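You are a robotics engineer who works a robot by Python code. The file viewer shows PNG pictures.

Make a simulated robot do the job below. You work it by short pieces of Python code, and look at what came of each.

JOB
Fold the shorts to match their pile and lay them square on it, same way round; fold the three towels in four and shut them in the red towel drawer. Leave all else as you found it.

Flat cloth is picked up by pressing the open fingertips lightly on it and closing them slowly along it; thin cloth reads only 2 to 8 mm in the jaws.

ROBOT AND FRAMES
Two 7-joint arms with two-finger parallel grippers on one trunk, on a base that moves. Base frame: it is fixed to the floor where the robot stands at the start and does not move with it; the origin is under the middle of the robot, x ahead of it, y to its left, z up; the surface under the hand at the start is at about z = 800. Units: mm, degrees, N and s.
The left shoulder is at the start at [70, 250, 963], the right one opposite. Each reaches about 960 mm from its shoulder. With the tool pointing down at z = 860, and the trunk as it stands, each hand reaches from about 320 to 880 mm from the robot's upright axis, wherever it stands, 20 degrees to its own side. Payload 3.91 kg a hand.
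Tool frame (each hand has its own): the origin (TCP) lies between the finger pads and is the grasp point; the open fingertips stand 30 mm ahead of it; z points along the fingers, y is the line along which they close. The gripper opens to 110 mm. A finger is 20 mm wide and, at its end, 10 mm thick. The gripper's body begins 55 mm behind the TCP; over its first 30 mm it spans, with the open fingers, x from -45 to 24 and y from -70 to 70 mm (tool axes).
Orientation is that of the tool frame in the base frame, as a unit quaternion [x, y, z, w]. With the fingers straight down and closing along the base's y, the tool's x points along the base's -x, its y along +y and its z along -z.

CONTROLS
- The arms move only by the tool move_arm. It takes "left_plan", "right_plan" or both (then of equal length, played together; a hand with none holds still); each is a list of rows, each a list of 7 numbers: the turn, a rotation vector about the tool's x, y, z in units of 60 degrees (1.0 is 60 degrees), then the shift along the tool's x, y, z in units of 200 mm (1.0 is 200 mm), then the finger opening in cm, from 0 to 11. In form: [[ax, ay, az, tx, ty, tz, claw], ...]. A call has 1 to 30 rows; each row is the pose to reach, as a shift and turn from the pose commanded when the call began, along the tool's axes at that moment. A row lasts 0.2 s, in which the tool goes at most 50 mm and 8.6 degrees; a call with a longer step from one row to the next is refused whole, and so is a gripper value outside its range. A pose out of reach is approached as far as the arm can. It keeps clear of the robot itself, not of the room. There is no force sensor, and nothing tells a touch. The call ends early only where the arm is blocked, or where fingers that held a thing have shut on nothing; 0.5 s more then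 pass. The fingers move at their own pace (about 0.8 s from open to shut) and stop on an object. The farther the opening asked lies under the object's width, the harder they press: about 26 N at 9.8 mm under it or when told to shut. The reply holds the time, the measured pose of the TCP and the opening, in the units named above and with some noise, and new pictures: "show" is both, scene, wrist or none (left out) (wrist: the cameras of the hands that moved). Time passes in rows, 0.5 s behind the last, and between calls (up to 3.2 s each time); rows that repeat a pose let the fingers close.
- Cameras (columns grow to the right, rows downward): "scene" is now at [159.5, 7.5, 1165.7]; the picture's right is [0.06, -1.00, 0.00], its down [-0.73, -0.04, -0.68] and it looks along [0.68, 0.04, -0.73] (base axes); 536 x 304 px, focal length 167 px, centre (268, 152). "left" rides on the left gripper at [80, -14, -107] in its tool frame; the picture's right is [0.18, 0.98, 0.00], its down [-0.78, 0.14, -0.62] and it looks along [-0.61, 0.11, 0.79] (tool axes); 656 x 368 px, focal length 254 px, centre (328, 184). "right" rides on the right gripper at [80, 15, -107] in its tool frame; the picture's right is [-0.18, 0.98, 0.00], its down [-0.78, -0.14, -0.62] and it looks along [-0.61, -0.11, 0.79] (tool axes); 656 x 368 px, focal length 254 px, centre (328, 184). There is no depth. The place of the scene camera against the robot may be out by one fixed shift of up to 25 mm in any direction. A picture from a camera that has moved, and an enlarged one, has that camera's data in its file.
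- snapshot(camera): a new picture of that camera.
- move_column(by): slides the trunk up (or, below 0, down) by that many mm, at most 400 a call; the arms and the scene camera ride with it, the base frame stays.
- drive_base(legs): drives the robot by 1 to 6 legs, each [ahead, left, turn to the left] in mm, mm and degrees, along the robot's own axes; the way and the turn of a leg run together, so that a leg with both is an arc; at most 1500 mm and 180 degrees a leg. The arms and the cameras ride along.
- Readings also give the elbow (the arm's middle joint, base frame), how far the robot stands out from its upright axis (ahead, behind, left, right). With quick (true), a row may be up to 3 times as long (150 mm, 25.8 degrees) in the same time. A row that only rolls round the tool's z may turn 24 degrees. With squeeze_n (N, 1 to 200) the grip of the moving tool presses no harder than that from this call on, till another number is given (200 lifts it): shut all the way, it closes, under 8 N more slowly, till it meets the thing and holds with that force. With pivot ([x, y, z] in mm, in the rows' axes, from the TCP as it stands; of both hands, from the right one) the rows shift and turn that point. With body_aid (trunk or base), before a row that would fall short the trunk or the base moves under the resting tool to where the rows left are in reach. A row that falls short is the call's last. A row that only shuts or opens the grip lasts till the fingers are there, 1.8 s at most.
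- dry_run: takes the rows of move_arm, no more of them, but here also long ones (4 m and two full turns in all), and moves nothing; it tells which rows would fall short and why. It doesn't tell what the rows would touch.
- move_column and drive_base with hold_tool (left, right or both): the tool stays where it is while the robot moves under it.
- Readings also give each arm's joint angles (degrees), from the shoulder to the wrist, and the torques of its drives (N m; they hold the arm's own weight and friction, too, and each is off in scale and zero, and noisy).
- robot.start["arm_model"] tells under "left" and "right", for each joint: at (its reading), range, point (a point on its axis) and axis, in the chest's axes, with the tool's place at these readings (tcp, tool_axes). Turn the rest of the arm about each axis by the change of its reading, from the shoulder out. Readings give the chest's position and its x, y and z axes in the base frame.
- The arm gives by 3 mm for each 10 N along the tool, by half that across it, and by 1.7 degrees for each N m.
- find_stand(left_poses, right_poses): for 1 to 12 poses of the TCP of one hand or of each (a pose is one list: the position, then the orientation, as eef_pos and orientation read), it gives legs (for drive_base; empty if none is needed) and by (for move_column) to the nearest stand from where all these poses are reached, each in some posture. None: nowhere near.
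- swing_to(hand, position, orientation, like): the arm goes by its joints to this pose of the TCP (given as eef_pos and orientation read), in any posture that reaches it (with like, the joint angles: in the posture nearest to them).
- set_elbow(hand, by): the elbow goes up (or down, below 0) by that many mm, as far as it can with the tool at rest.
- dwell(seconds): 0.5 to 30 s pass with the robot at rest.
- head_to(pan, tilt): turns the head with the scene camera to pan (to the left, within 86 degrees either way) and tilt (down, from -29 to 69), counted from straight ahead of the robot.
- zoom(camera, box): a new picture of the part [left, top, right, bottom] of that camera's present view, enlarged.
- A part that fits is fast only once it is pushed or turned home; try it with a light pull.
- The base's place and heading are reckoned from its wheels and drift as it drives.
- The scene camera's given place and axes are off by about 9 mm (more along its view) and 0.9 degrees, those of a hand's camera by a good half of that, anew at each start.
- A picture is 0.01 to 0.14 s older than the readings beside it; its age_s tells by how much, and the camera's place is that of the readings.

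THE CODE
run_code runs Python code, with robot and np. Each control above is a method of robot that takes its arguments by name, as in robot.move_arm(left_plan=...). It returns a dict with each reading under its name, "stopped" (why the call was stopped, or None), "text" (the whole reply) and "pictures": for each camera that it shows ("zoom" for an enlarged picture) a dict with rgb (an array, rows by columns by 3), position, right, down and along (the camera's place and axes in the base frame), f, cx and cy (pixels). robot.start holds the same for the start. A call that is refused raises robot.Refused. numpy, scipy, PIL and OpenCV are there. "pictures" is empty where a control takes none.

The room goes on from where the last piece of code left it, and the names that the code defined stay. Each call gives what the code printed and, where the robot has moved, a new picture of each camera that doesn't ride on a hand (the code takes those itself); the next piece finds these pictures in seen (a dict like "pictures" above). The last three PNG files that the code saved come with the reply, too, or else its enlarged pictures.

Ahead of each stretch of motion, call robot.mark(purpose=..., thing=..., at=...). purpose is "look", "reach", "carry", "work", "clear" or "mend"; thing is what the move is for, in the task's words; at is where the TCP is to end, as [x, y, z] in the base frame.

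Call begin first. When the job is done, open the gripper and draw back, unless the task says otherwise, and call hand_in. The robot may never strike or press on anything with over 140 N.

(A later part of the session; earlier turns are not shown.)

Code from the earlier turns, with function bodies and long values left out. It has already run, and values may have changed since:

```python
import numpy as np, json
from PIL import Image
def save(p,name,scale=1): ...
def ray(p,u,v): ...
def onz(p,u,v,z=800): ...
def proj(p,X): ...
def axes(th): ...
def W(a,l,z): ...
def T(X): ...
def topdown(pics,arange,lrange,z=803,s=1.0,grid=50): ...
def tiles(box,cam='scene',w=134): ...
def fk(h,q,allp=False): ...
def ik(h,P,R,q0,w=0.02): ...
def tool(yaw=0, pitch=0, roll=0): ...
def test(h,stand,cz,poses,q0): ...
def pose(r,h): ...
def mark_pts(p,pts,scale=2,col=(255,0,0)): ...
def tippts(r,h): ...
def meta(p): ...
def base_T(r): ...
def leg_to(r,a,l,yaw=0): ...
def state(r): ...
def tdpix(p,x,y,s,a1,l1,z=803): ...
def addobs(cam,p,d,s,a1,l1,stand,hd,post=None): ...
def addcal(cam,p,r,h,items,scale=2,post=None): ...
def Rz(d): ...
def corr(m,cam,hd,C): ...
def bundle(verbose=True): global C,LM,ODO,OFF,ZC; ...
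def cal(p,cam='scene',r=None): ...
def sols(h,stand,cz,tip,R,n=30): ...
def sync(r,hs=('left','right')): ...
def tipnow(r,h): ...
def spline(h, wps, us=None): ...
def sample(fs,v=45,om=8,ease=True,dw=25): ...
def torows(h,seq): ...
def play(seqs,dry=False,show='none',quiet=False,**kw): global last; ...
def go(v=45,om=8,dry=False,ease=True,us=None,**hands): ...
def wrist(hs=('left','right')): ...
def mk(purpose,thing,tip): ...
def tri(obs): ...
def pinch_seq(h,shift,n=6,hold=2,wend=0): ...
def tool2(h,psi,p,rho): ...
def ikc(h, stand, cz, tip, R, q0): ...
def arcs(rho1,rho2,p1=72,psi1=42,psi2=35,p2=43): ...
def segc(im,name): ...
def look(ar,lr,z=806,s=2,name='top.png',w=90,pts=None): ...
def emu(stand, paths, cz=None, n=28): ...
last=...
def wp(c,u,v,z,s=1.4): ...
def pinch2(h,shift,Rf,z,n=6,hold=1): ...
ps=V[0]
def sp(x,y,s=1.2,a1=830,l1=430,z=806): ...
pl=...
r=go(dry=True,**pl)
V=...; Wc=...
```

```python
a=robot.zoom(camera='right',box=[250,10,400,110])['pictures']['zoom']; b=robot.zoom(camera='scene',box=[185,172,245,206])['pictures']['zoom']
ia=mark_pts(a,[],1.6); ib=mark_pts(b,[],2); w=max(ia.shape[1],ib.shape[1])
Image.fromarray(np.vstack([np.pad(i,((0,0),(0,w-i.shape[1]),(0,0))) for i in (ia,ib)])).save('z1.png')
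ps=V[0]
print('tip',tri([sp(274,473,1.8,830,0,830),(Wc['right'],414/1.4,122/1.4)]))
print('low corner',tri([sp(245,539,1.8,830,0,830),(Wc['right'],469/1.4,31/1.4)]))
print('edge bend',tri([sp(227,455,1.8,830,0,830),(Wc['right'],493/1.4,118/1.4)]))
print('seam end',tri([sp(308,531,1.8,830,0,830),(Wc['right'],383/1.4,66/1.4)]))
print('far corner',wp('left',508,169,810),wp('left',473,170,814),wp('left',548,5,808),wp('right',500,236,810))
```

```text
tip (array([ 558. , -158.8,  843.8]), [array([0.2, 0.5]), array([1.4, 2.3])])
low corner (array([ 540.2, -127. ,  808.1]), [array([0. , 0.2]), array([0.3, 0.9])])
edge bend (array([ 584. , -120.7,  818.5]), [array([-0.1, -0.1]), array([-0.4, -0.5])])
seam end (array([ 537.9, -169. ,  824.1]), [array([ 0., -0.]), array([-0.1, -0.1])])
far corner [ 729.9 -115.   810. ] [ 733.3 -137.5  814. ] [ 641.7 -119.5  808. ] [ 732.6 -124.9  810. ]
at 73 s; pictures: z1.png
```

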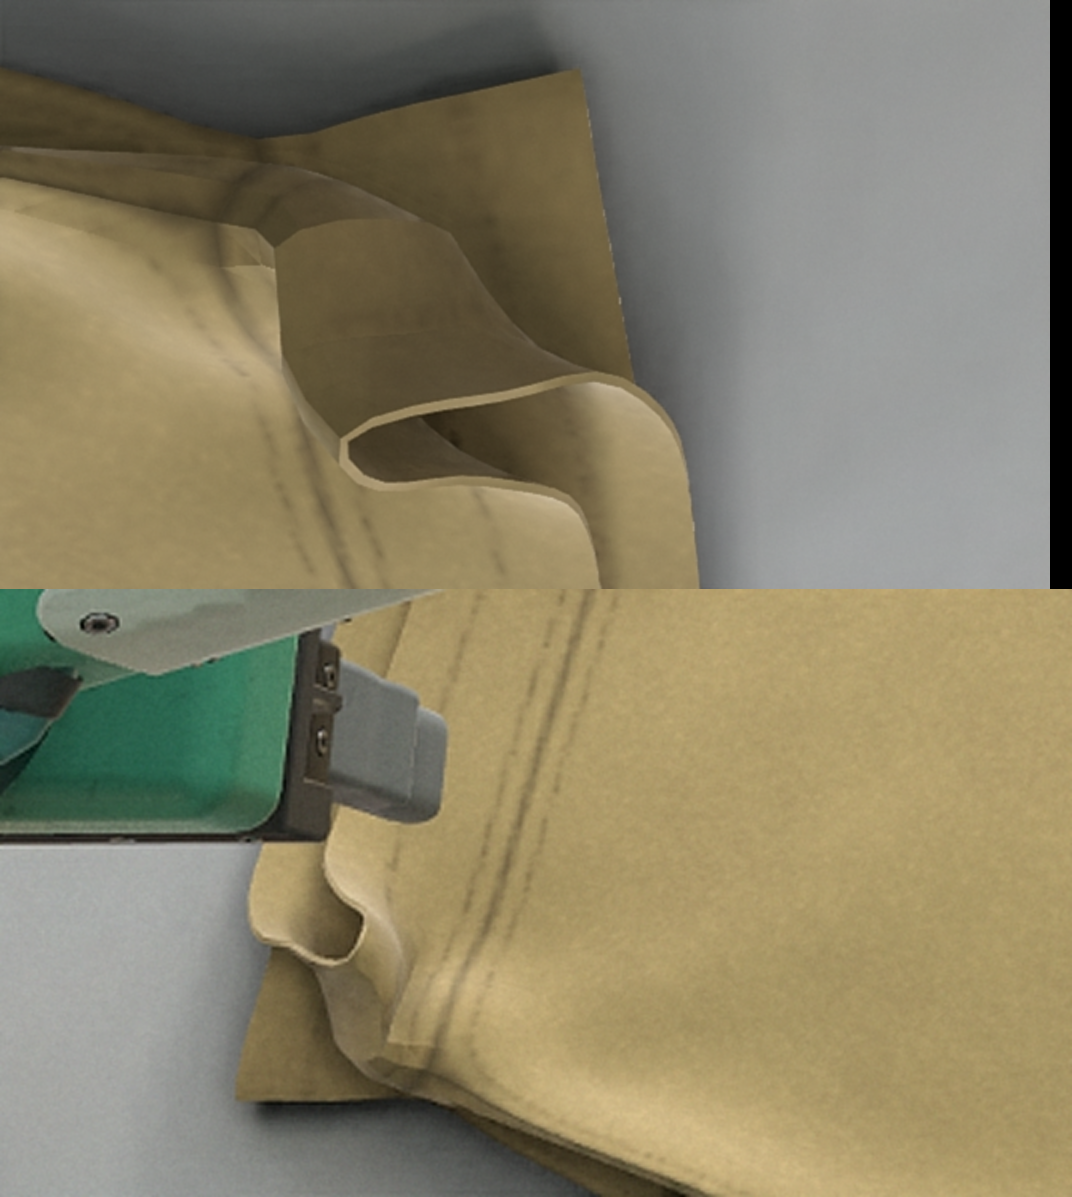

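```python
mk('reach','the shorts',(557,-149,800))
pl=dict(left=[((716,-175,875),None,68),((716,-185,850),None,68),((713,-150,828),None,68),((712,-144,818),None,68),((712,-144,796.5),None,68)],
        right=[((584,-215,865),None,68),((586,-226,829),None,68),((562,-165,821),None,68),((557,-148,816),None,68),((557,-149,800),None,68)])
us=[0,0.3,0.48,0.78,0.88,1]
r=go(dry=True,us=us,v=22,**pl)
if 'every row' in r['text']:
    go(v=22,us=us,**pl)
    a=robot.zoom(camera='right',box=[210,60,440,189])['pictures']['zoom']; b=robot.zoom(camera='left',box=[220,70,450,199])['pictures']['zoom']
    Image.fromarray(np.vstack([mark_pts(a,[],1.4),mark_pts(b,[],1.4)])).save('z3.png')
```

```text
12 rows; every row is in reach
t 75.3 stopped None base [  97.4 -370.4   -0.6] chest z 1210.4
left tip [ 711.7 -142.   801.5] z [   8.   -2. -100.] y [  0. 100.  -2.] w 68.2 q [  87.   40. -114.   94.  -98.   61. -123.] tau [16.5 -1.9  4.7 -1.1 -0.  -0.1 -0. ]
right tip [ 557.  -148.7  804.9] z [ 41.  -2. -91.] y [  1. 100.  -2.] w 67.3 q [  74.  -16. -108.   85. -128.   84.  -72.] tau [10.6 -3.2  3.6  2.8  1.2 -0.7  0.3]
left off cmd [-0.3  2.   5. ]
right off cmd [0.  0.3 4.9]
at 75 s; pictures: scene, z3.png
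```

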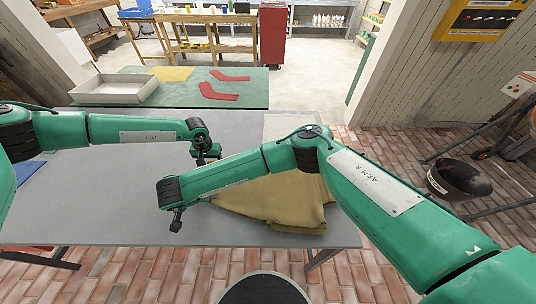

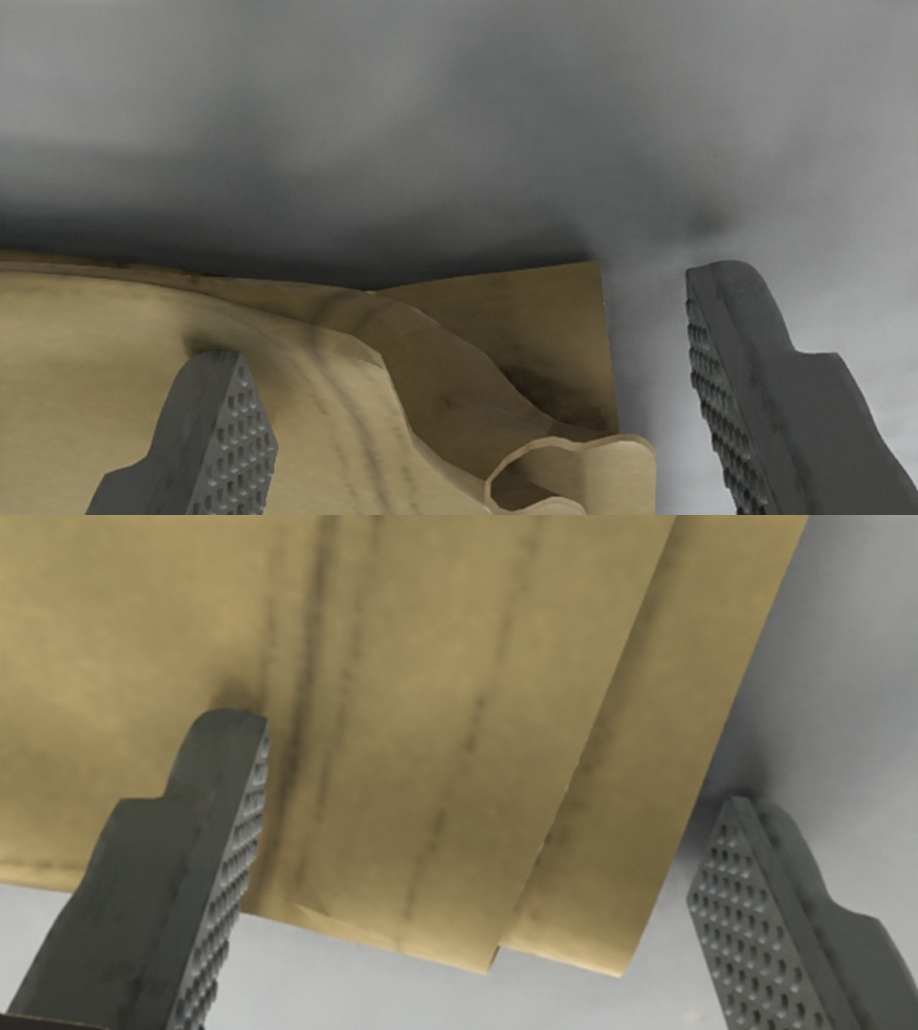

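```python
sq={'left':pinch2('left',(0,-26,1.5),lambda u:tool(0,4,-1.5-2.5*u**2),797),'right':pinch2('right',(0,-26,1.5),lambda u:tool(0,24,-1.8-2.5*u**2),800.5)}
r=play(sq,dry=True)
if 'every row' in r['text']:
    mk('work','the shorts',(557,-175,802))
    play(sq)
    a=robot.zoom(camera='right',box=[210,70,440,199])['pictures']['zoom']; b=robot.zoom(camera='left',box=[220,70,450,199])['pictures']['zoom']
    Image.fromarray(np.vstack([mark_pts(a,[],1.4),mark_pts(b,[],1.4)])).save('z3.png')
```

```text
8 rows; every row is in reach
t 77.5 stopped None base [  97.4 -370.4   -0.6] chest z 1209.7
left tip [ 711.4 -167.4  802.3] z [   7.   -7. -100.] y [  1. 100.  -7.] w 9.5 q [  86.   39. -112.   94.  -96.   60. -123.] tau [18.5 -0.7  6.6 -1.4 -0.1 -0.7 -0. ]
right tip [ 556.9 -173.7  805.4] z [ 41.  -7. -91.] y [  3. 100.  -6.] w 6.8 q [  75.  -14. -108.   88. -127.   86.  -70.] tau [11.6 -1.7  3.7  3.3  1.3 -0.1  0.1]
left off cmd [-0.6  2.6  3.8]
right off cmd [-0.1  1.3  3.4]
at 78 s; pictures: scene, z3.png
```

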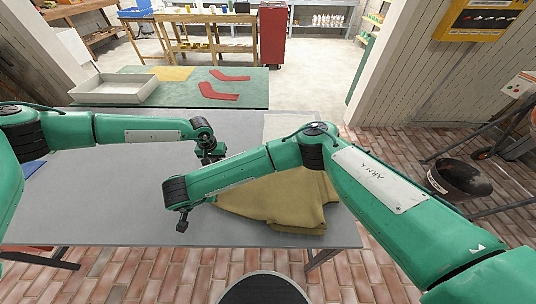

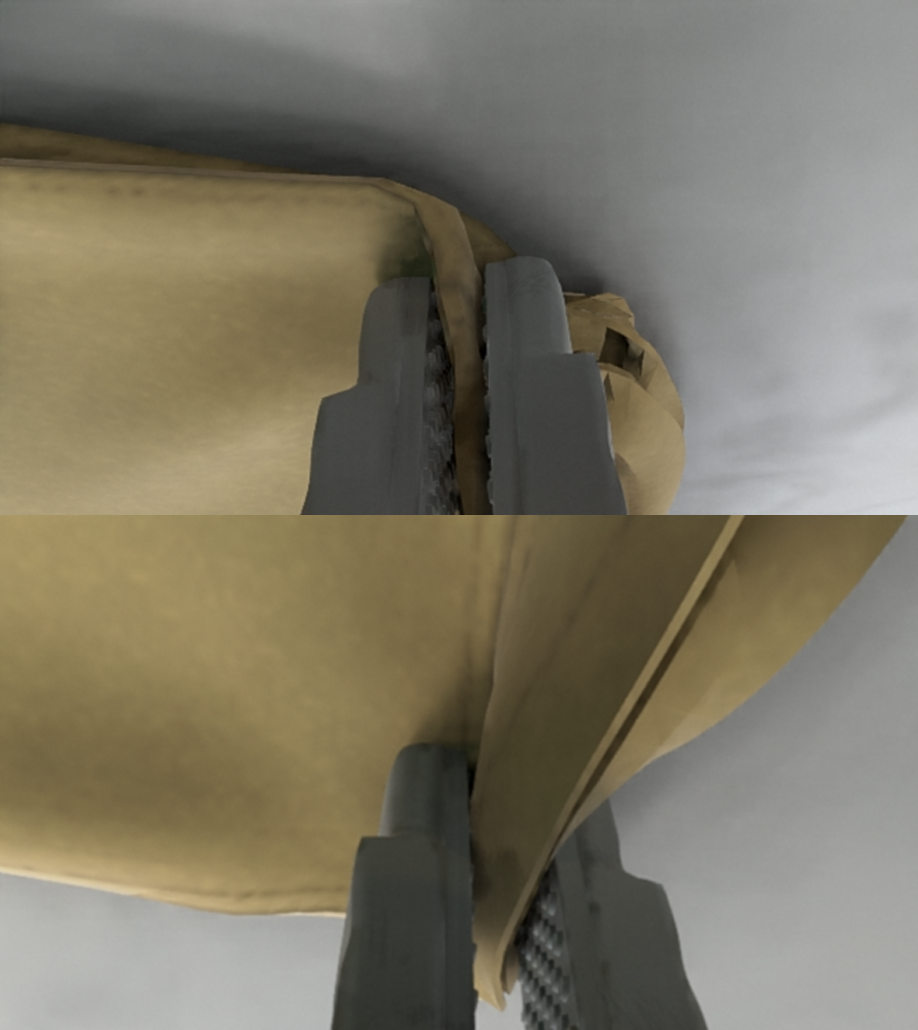

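```python
mk('work','the shorts',(557,-200,842))
pl=dict(left=[((712,-178,818),tool(0,4,-3),0),((712,-198,842),tool(0,4,-2),0)],right=[((557,-182,821),tool(0,24,-3),0),((557,-202,845),tool(0,24,-2),0)])
go(v=25,**pl)
Wc=wrist()
Image.fromarray(np.vstack([mark_pts(Wc[c],[],1.4) for c in ['right','left']])).save('z3.png')
b=robot.zoom(camera='scene',box=[170,160,290,228])['pictures']['zoom']; save(b,'z1.png',2)
```

```text
t 80.2 stopped None base [  97.4 -370.4   -0.6] chest z 1209.7
left tip [ 711.4 -197.4  841.6] z [   7.   -3. -100.] y [  0. 100.  -3.] w 8.8 q [  89.   36. -111.   96.  -96.   65. -118.] tau [23.9 -0.9  9.3 -1.6 -0.2 -0.2  0. ]
right tip [ 557.3 -202.2  844.3] z [ 41.  -4. -91.] y [  2. 100.  -4.] w 3.3 q [  79.   -8. -105.   96. -125.   88.  -69.] tau [15.3 -2.   6.7  2.7 -0.4  0.   0.1]
left off cmd [-0.6  0.6 -0.4]
right off cmd [ 0.3 -0.2 -0.7]
at 80 s; pictures: scene, z3.png, z1.png
```

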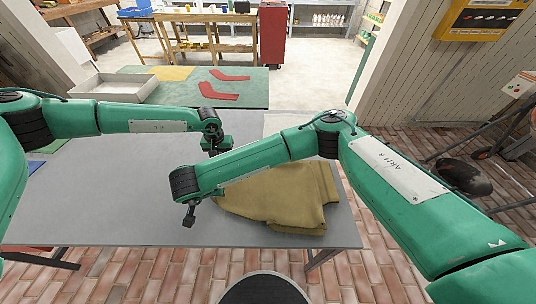

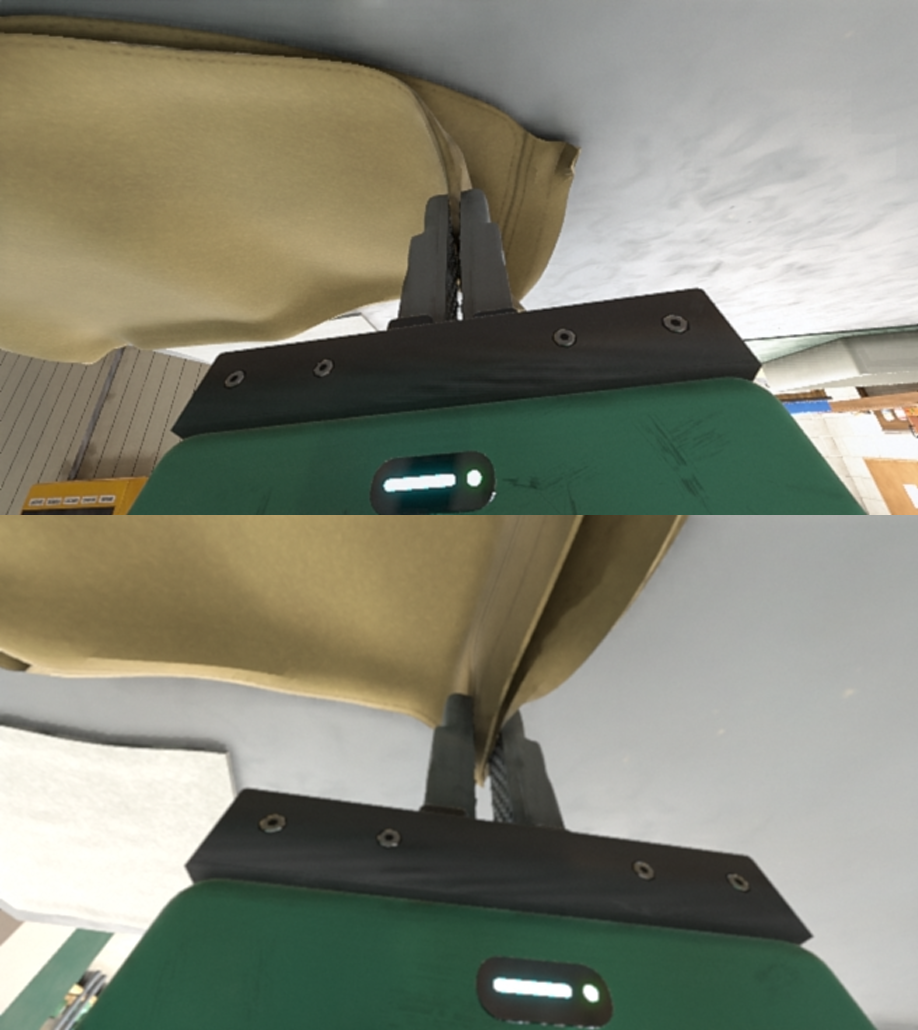

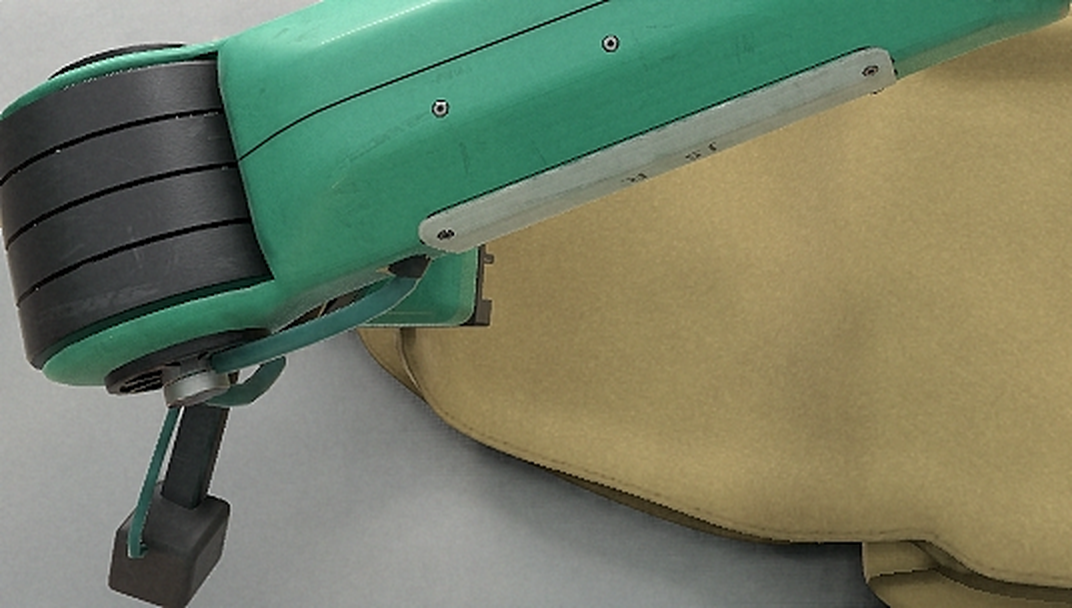

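```python
for z in (802,810):
    print(z,wp('right',578,148,z),wp('right',560,143,z),wp('right',567,200,z),wp('right',545,270,z),wp('right',528,132,z),wp('right',450,88,z))
a=robot.zoom(camera='right',box=[280,40,480,240])['pictures']['zoom']; save(a,'z1.png',2)
Image.fromarray(topdown(Wc['right'],(480,760),(-330,-50),z=803,s=3,grid=20)).save('top.png')
```

```text
802 [ 576.7 -139.3  802. ] [ 570.9 -149.1  802. ] [ 622.8 -140.9  802. ] [ 727.3 -150.9  802. ] [ 559.8 -165.5  802. ] [ 527.5 -198.7  802. ]
810 [ 567.9 -141.9  810. ] [ 562.4 -151.1  810. ] [ 611.2 -143.4  810. ] [ 709.6 -152.8  810. ] [ 551.9 -166.6  810. ] [ 521.6 -197.8  810. ]
at 80 s; pictures: z1.png, top.png
```

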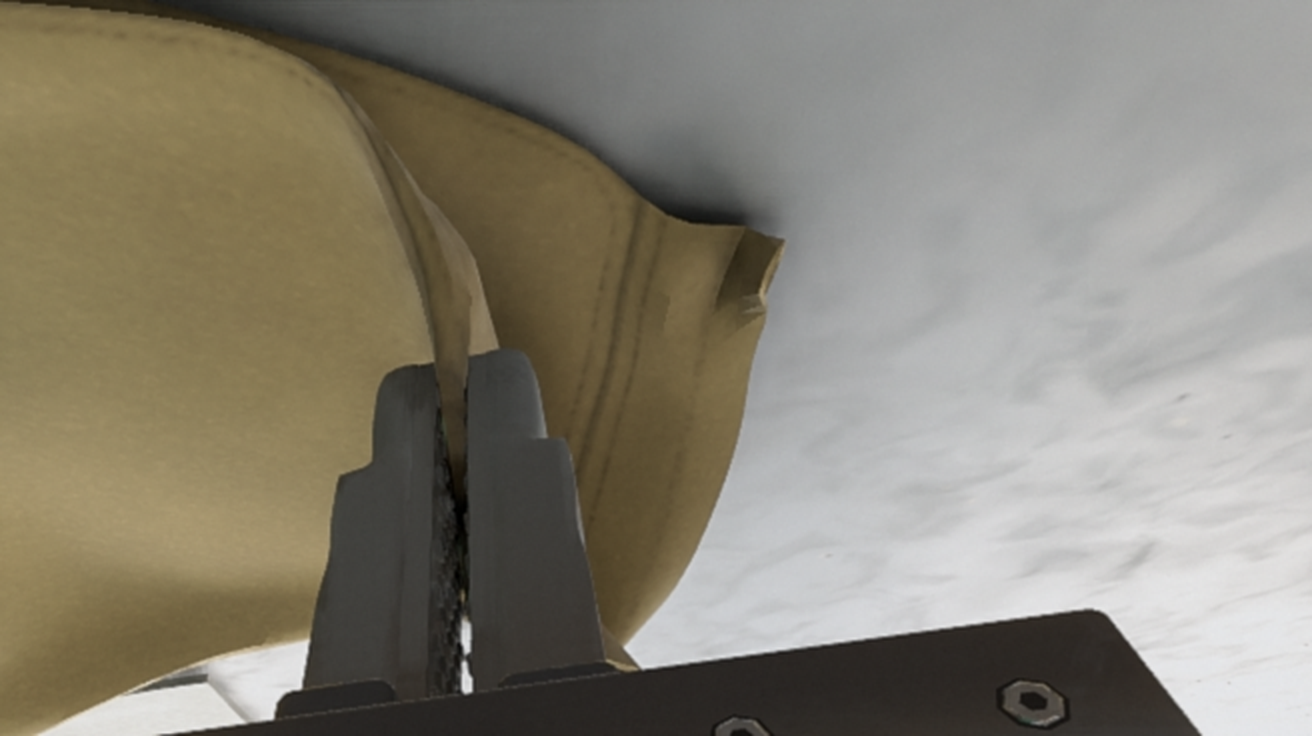

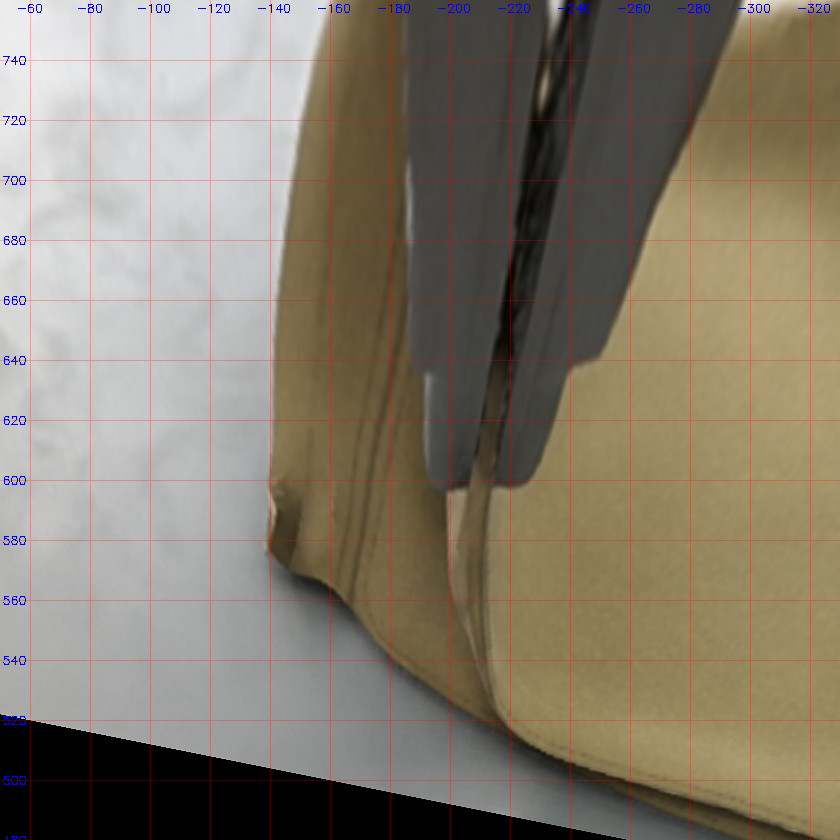

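```python
mk('mend','the shorts',(567,-150,797))
pl=dict(left=[((712,-174,816),tool(0,2,-3),0),((712,-168,808),tool(0,0,-3),0),((712,-168,808),None,0)],
        right=[((560,-172,824),tool(0,14,-3),0),((566,-149,820),tool(0,7,-3),70),((567,-149,797.5),tool(0,7,-2.5),70)])
us=[0,0.3,0.75,1]
sq=sample({h:spline(h,w,us) for h,w in pl.items()},v=20,dw=22)
r=play(sq,dry=True)
if 'every row' in r['text']:
    play(sq)
    a=robot.zoom(camera='right',box=[210,70,440,199])['pictures']['zoom']; save(a,'z1.png',2)
```

```text
8 rows; every row is in reach
t 82.7 stopped None base [  97.4 -370.4   -0.6] chest z 1209.0
left tip [ 711.5 -167.8  808.2] z [   0.   -5. -100.] y [  0. 100.  -5.] w 8.8 q [  87.   38. -112.   91.  -92.   63. -125.] tau [24.1  0.4  8.7 -1.3 -0.1 -0.1 -0. ]
right tip [ 566.3 -147.9  801.1] z [ 12.  -5. -99.] y [  0. 100.  -5.] w 70.8 q [  73.  -15. -101.   75. -112.   83.  -87.] tau [12.7 -2.1  4.2  2.7  0.3 -0.5  0.1]
left off cmd [-0.5  0.2  0.2]
right off cmd [-0.7  1.1  3.6]
at 83 s; pictures: scene, z1.png
```

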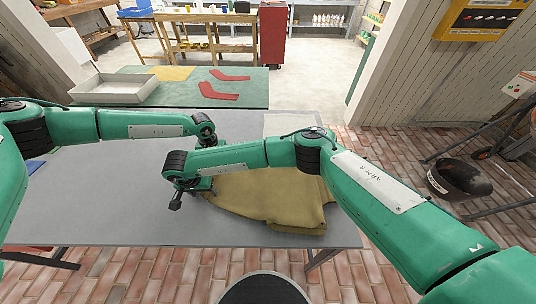

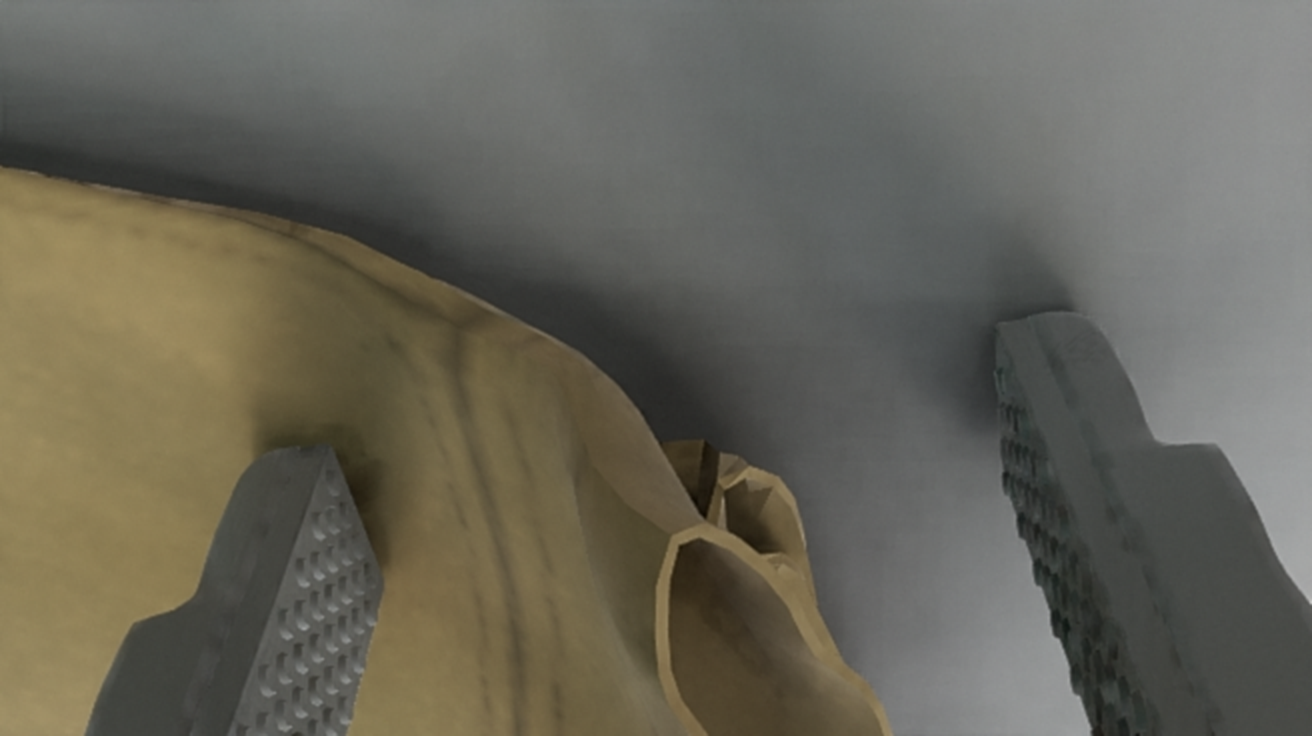

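```python
mk('mend','the shorts',(581,-188,799))
R=tool(0,7,-2.5)
sq={'right':[(np.array([568,-150,812.]),R,70),(np.array([580,-160,812.]),R,70),(np.array([581,-161,802.]),R,70),(np.array([581,-161,797.]),R,70)]}
t=np.array([581,-161,797.])
for i in range(1,8):
    u=i/7; sq['right'].append((t+np.array([0,-29,0.5])*u,tool(0,7,-2.5-3*u*u),70*(1-u)))
sq['right'].append(sq['right'][-1])
r=play(sq,dry=True)
if 'every row' in r['text']:
    play(sq)
    a=robot.zoom(camera='right',box=[210,70,440,199])['pictures']['zoom']; save(a,'z1.png',2)
```

```text
12 rows; every row is in reach
t 85.7 stopped None base [  97.4 -370.4   -0.6] chest z 1210.1
left tip [ 711.4 -167.7  808.3] z [   0.   -5. -100.] y [  0. 100.  -5.] w 8.8 q [  87.   38. -112.   91.  -92.   63. -125.] tau [24.2 -0.1  8.6 -1.6 -0.1 -0.1  0. ]
right tip [ 580.7 -187.5  802. ] z [ 12.  -9. -99.] y [  1. 100.  -9.] w 8.6 q [  73.  -10. -101.   79. -112.   85.  -87.] tau [13.  -0.1  3.1  2.2  0.3  0.1  0.1]
right off cmd [-0.3  2.5  4.5]
at 86 s; pictures: scene, z1.png
```

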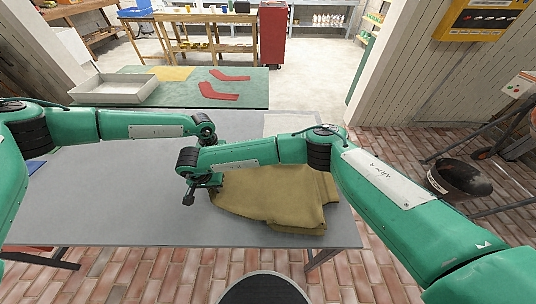

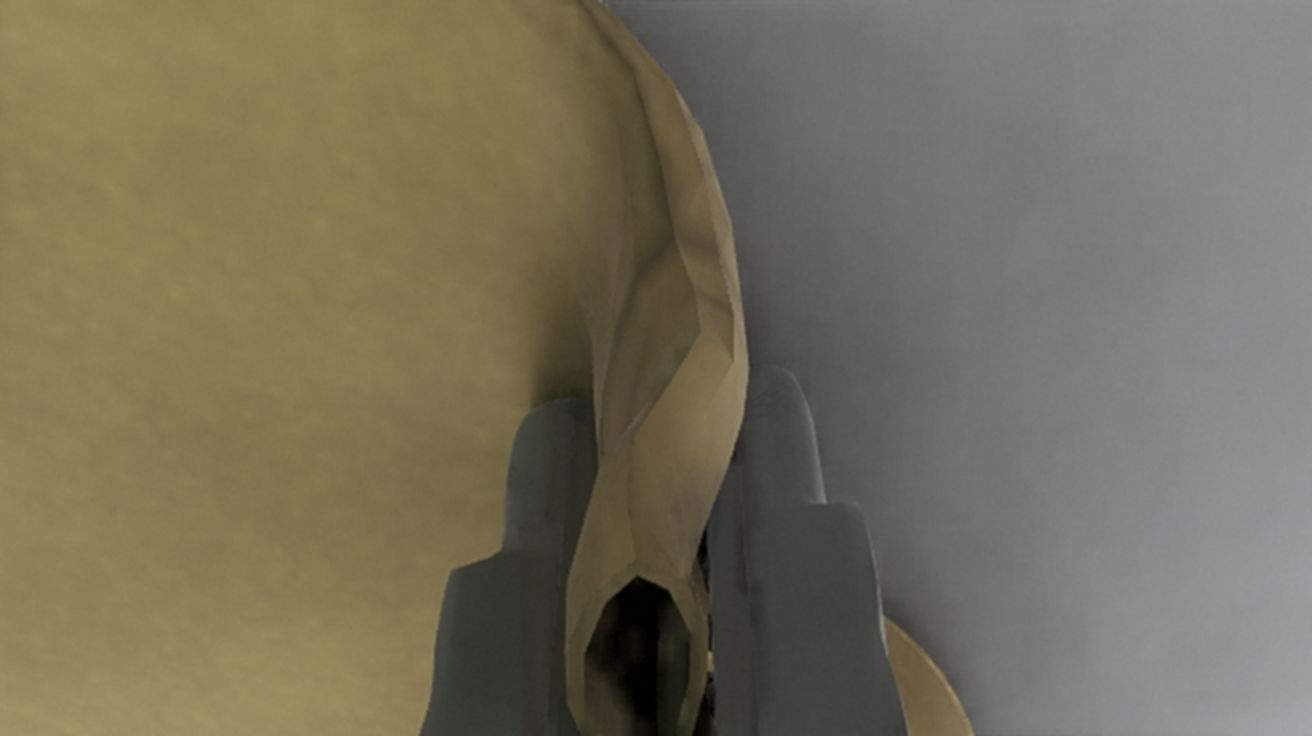

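```python
mk('work','the shorts',(567,-300,948))
pl=dict(left=[((712,-182,830),tool(0,1,-3),0),((712,-225,878),tool(0,3,0),0),((712,-295,948),tool(0,6,2),0)],right=[((578,-196,826),tool(0,10,-4),0),((570,-231,877),tool(0,16,0),0),((567,-298,948),tool(0,21,2),0)])
r=go(dry=True,**pl)
if 'every row' in r['text']:
    go(v=32,**pl)
    Wc=wrist()
    Image.fromarray(np.vstack([mark_pts(Wc[c],[],1.4) for c in ['right','left']])).save('z3.png')
    b=robot.zoom(camera='scene',box=[190,140,350,240])['pictures']['zoom']; save(b,'z1.png',2)
```

```text
6 rows; every row is in reach
t 87.9 stopped None base [  97.4 -370.4   -0.6] chest z 1209.4
left tip [ 710.2 -295.4  949.3] z [ 10.   4. -99.] y [ -0. 100.   4.] w 8.8 q [  99.   24. -108.   96.  -90.   76. -108.] tau [26.6  0.9  9.7 -5.1 -1.4 -0.6  0. ]
right tip [ 568.8 -298.4  947.8] z [ 36.   3. -93.] y [ -1. 100.   3.] w 7.9 q [  86.    9.  -96.  115. -117.   90.  -74.] tau [15.  -1.9  6.7  4.1  0.8 -0.3  0.1]
left off cmd [-1.8 -0.4  1.3]
right off cmd [ 1.8 -0.4 -0.2]
at 88 s; pictures: scene, z3.png, z1.png
```

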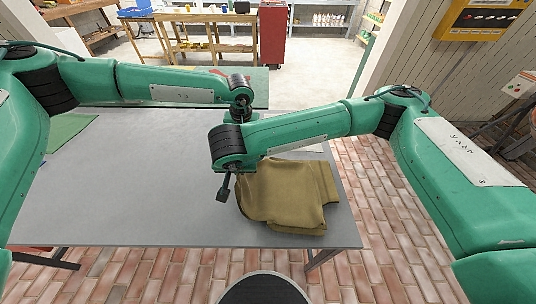

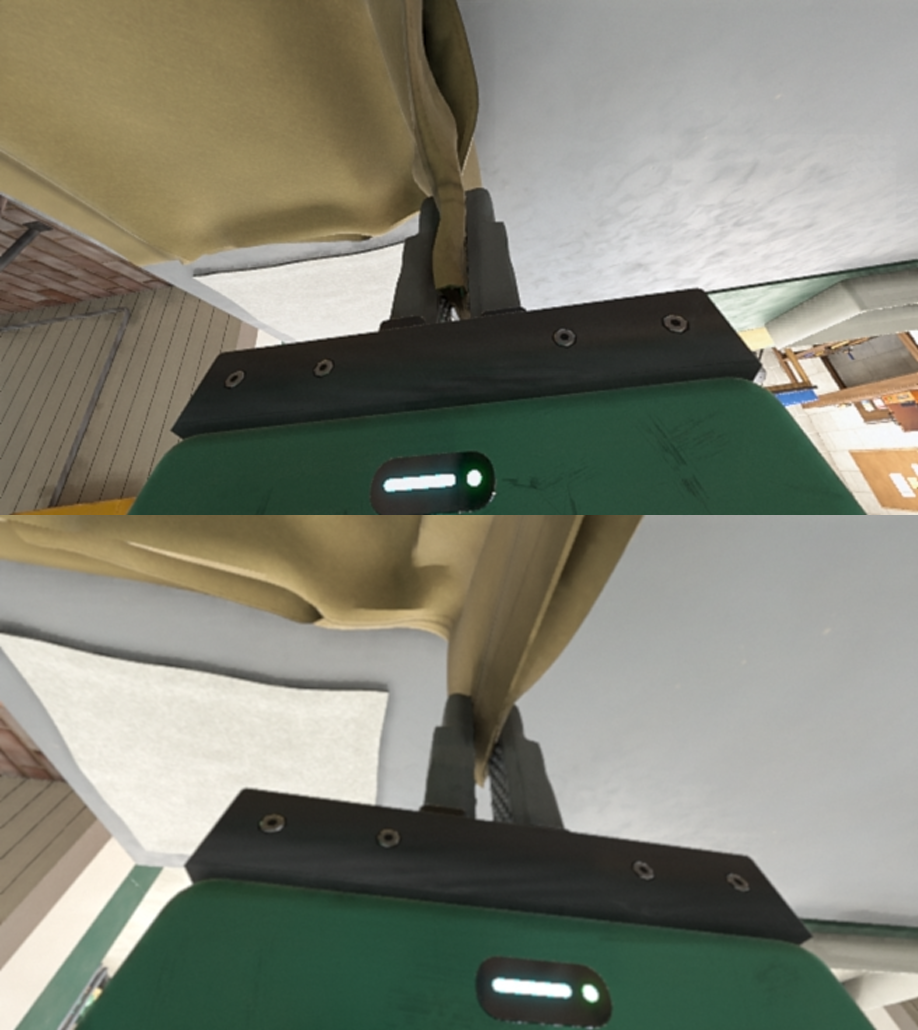

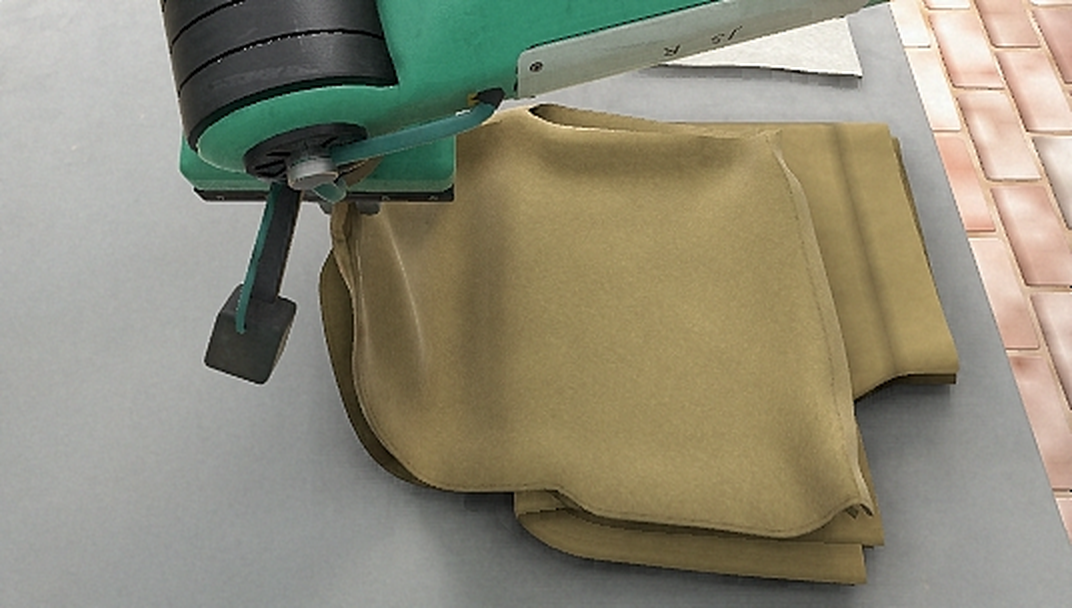

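```python
mk('work','the shorts',(574,-580,866))
def f2(ro):
    return dict(left=[((710,-385,1018),tool(0,10,ro*0.3),0),((710,-450,1000),tool(0,13,ro*0.55),0),((710,-530,925),tool(0,16,ro*0.85),0),((710,-578,868),tool(0,18,ro),0)],
            right=[((574,-387,1018),tool(0,24,ro*0.35),0),((574,-452,1000),tool(0,27,ro*0.65),0),((574,-532,925),tool(0,30,ro),0),((574,-580,868),tool(0,31,ro*1.2),0)])
for ro in (20,12,5,0):
    r=go(v=32,dry=True,**f2(ro))
    if 'every row' in r['text']: break
print(ro)
if 'every row' in r['text']:
    go(v=32,**f2(ro))
    V=look((380,830),(-720,-300),z=845,s=2)
    Wc=wrist()
    Image.fromarray(np.vstack([mark_pts(Wc[c],[],1.4) for c in ['right','left']])).save('z3.png')
```

```text
14 rows; left hand would fall short: row 14 (row 14: joint 2 at its end (1 is at the shoulder); short by 13.0 mm and 1.0 degrees; no clear posture reaches the last pose from here; it does with the base 0.0 mm ahead and -100.0 to the left; it does with the tool turned by [-23.0, 16.0, -9.0] degrees about the base axes; with body_aid the robot looks for a place from which the rows are in reach)
13 rows; every row is in reach
12
t 91.2 stopped None base [  97.4 -370.4   -0.6] chest z 1209.0
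left tip [ 709.9 -579.3  867.7] z [ 30.  21. -93.] y [-7. 98. 20.] w 8.1 q [  89.  -22. -114.   55.  -97.   79.  -97.] tau [23.3  0.1  5.8 -4.2 -0.6  0.1 -0.2]
right tip [ 573.4 -582.1  867. ] z [ 50.  24. -83.] y [-13.  97.  21.] w 7.9 q [  72.   64. -101.  135. -146.   56.  -98.] tau [10.5  4.2  5.5  4.2 -0.4 -0.2  0.1]
left off cmd [-0.1 -1.3 -0.3]
right off cmd [-0.6 -2.1 -1. ]
at 91 s; pictures: scene, top.png, z3.png
```

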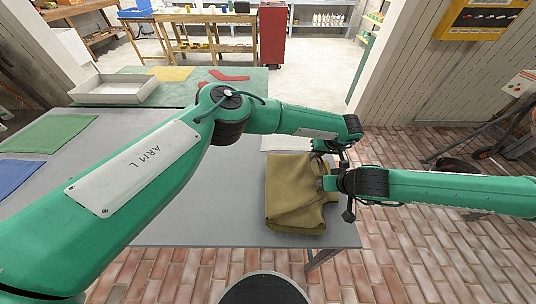

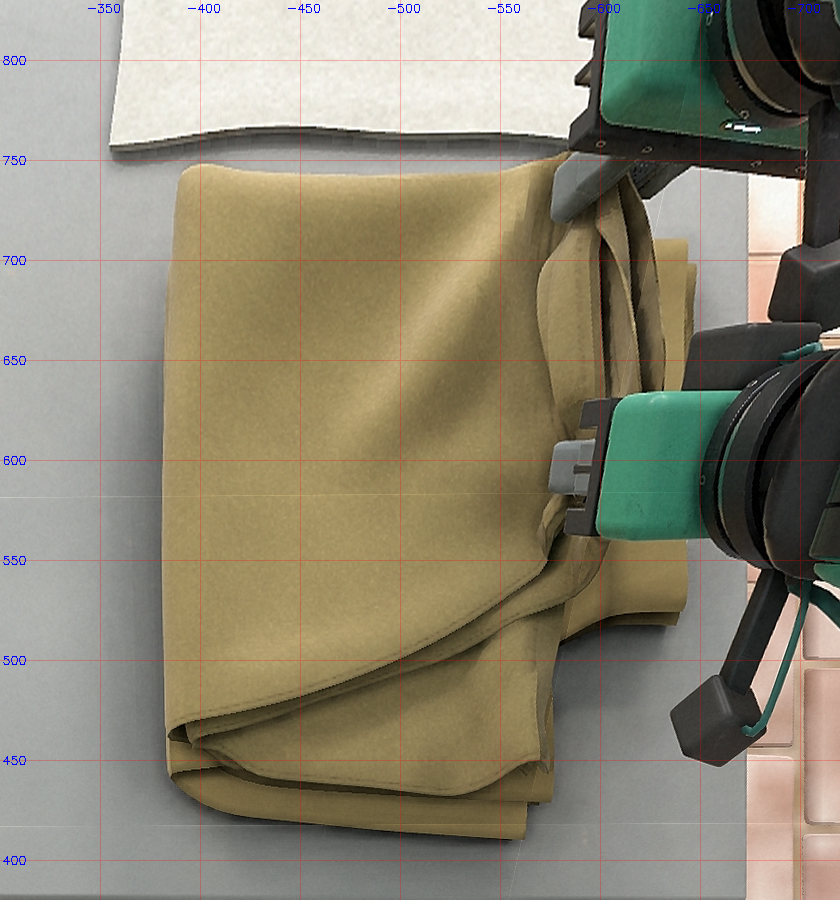

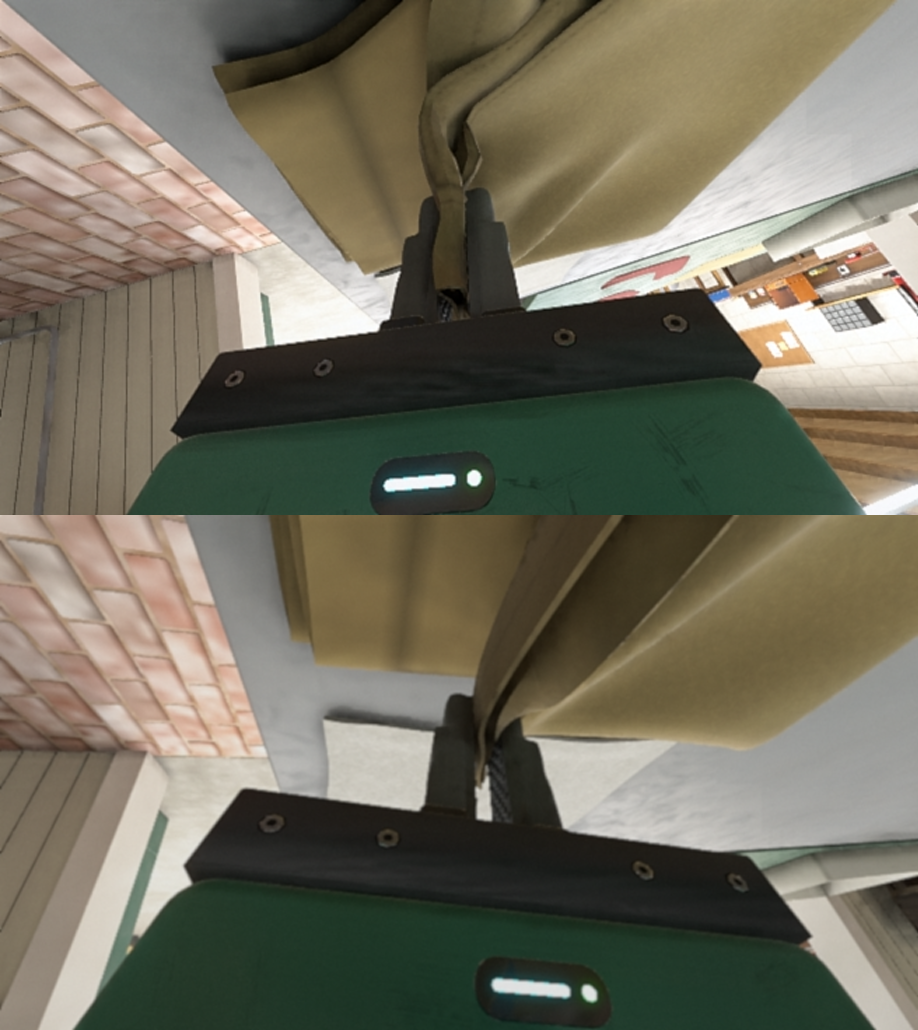

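```python
state(last)
mk('clear','the shorts',(574,-690,900))
pl=dict(left=[((709,-590,858),tool(0,18,9),0),((709,-610,858),tool(0,18,4),50),((709,-665,862),tool(0,18,-11),50),((709,-685,905),tool(0,18,-17),50)],
        right=[((572,-592,857),tool(0,31,14),0),((572,-612,858),tool(0,31,12),50),((572,-667,862),tool(0,30,6),50),((572,-690,905),tool(0,28,0),50)])
us=[0,0.12,0.42,0.75,1]
sq=sample({h:spline(h,w,us) for h,w in pl.items()},v=24,dw=18)
r=play(sq,dry=True)
if 'every row' in r['text']:
    play(sq)
    V=look((380,830),(-720,-300),z=845,s=2)
    Wc=wrist()
    Image.fromarray(np.vstack([mark_pts(Wc[c],[],1.4) for c in ['right','left']])).save('z3.png')
```

```text
t 91.2 stopped None base [  97.4 -370.4   -0.6] chest z 1209.0
left tip [ 709.9 -579.3  867.7] z [ 30.  21. -93.] y [-7. 98. 20.] w 8.1 q [  89.  -22. -114.   55.  -97.   79.  -97.] tau [23.3  0.1  5.8 -4.2 -0.6  0.1 -0.2]
right tip [ 573.4 -582.1  867. ] z [ 50.  24. -83.] y [-13.  97.  21.] w 7.9 q [  72.   64. -101.  135. -146.   56.  -98.] tau [10.5  4.2  5.5  4.2 -0.4 -0.2  0.1]
9 rows; every row is in reach
t 94.1 stopped None base [  97.4 -370.4   -0.6] chest z 1209.5
left tip [ 709.8 -683.9  904.3] z [ 30. -29. -91.] y [  9.  96. -27.] w 50.4 q [  88.  -19. -105.   58. -100.   57.  -99.] tau [24.3 -1.   8.2 -2.6 -0.2 -0.5 -0. ]
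right tip [ 571.8 -689.2  904.1] z [ 47.   0. -88.] y [ -0. 100.   0.] w 49.5 q [  80.   75. -100.  136. -134.   67. -108.] tau [ 8.2  2.7  5.   3.5 -0.5 -0.3  0.1]
left off cmd [ 0.8  1.1 -0.7]
right off cmd [-0.2  0.8 -0.9]
at 94 s; pictures: scene, top.png, z3.png
```

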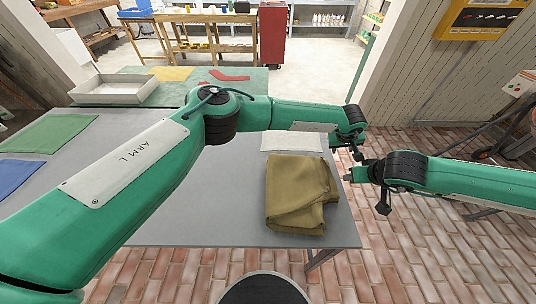

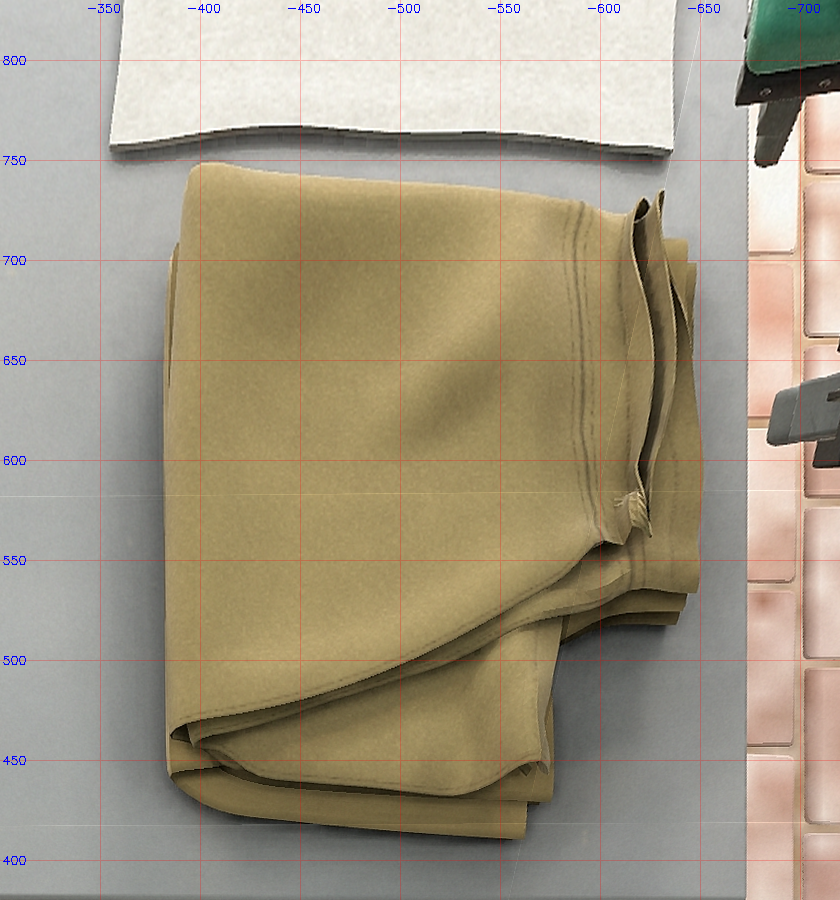

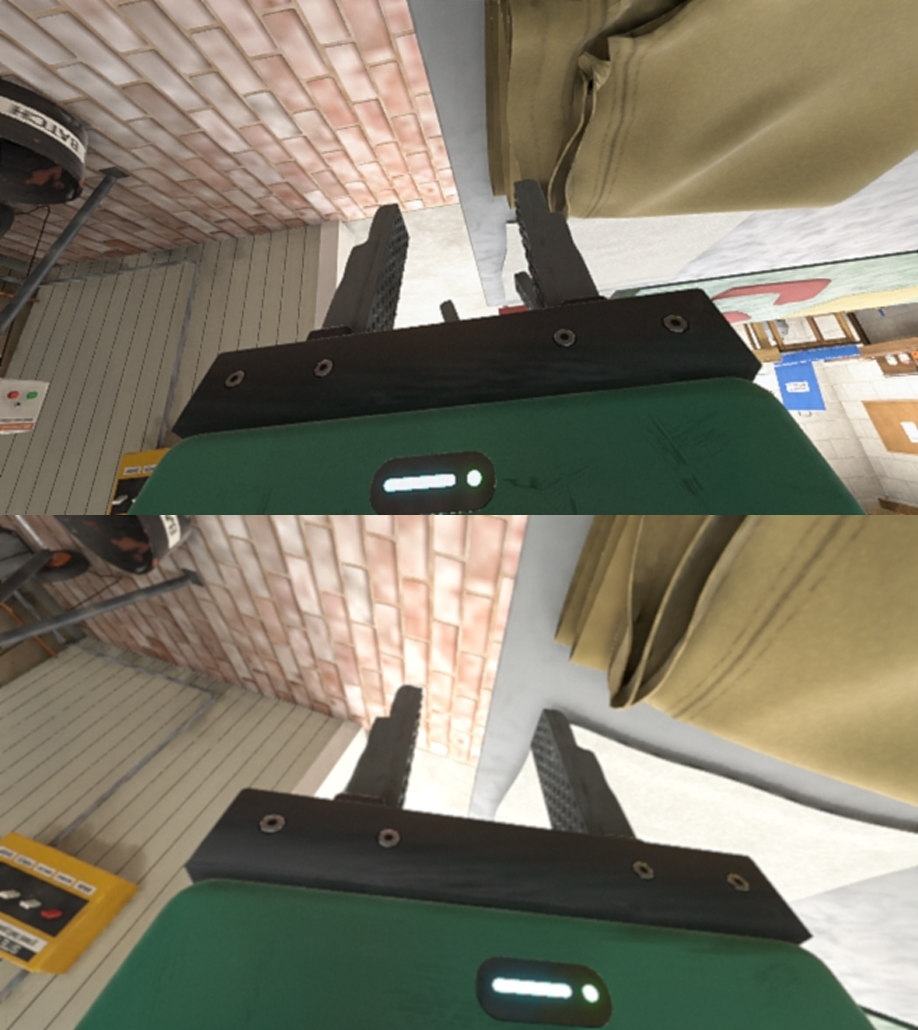

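```python
ps=V[0]
def sp2(x,y): return sp(x,y,2,830,-300,845)
def wr(c,u,v): return (Wc[c],u/1.4,v/1.4)
print('lip far end',tri([sp2(661,190),wr('left',620,707-515)]))
print('lip near crumple',tri([sp2(650,535),wr('right',578,60)]))
print('seam near',tri([sp2(603,541),wr('right',632,37)]))
print('fold far corner',tri([sp2(200,164),wr('right',835,203)]))
a=robot.zoom(camera='scene',box=[255,145,355,240])['pictures']['zoom']; save(a,'z1.png',2)
a=robot.zoom(camera='right',box=[330,0,530,180])['pictures']['zoom']; save(a,'z2.png',2)
```

```text
lip far end (array([ 718.7, -622.8,  861.5]), [array([0. , 0.4]), array([-0.8,  2.3])])
lip near crumple (array([ 561.2, -624.7,  842.4]), [array([-0.2,  0.7]), array([-1.2,  4.3])])
seam near (array([ 557.2, -601.2,  841.4]), [array([-0.2,  1. ]), array([-2.,  7.])])
fold far corner (array([ 728.7, -397.8,  861.5]), [array([-0.4,  0.8]), array([-2.4,  3.2])])
at 94 s; pictures: z1.png, z2.png
```

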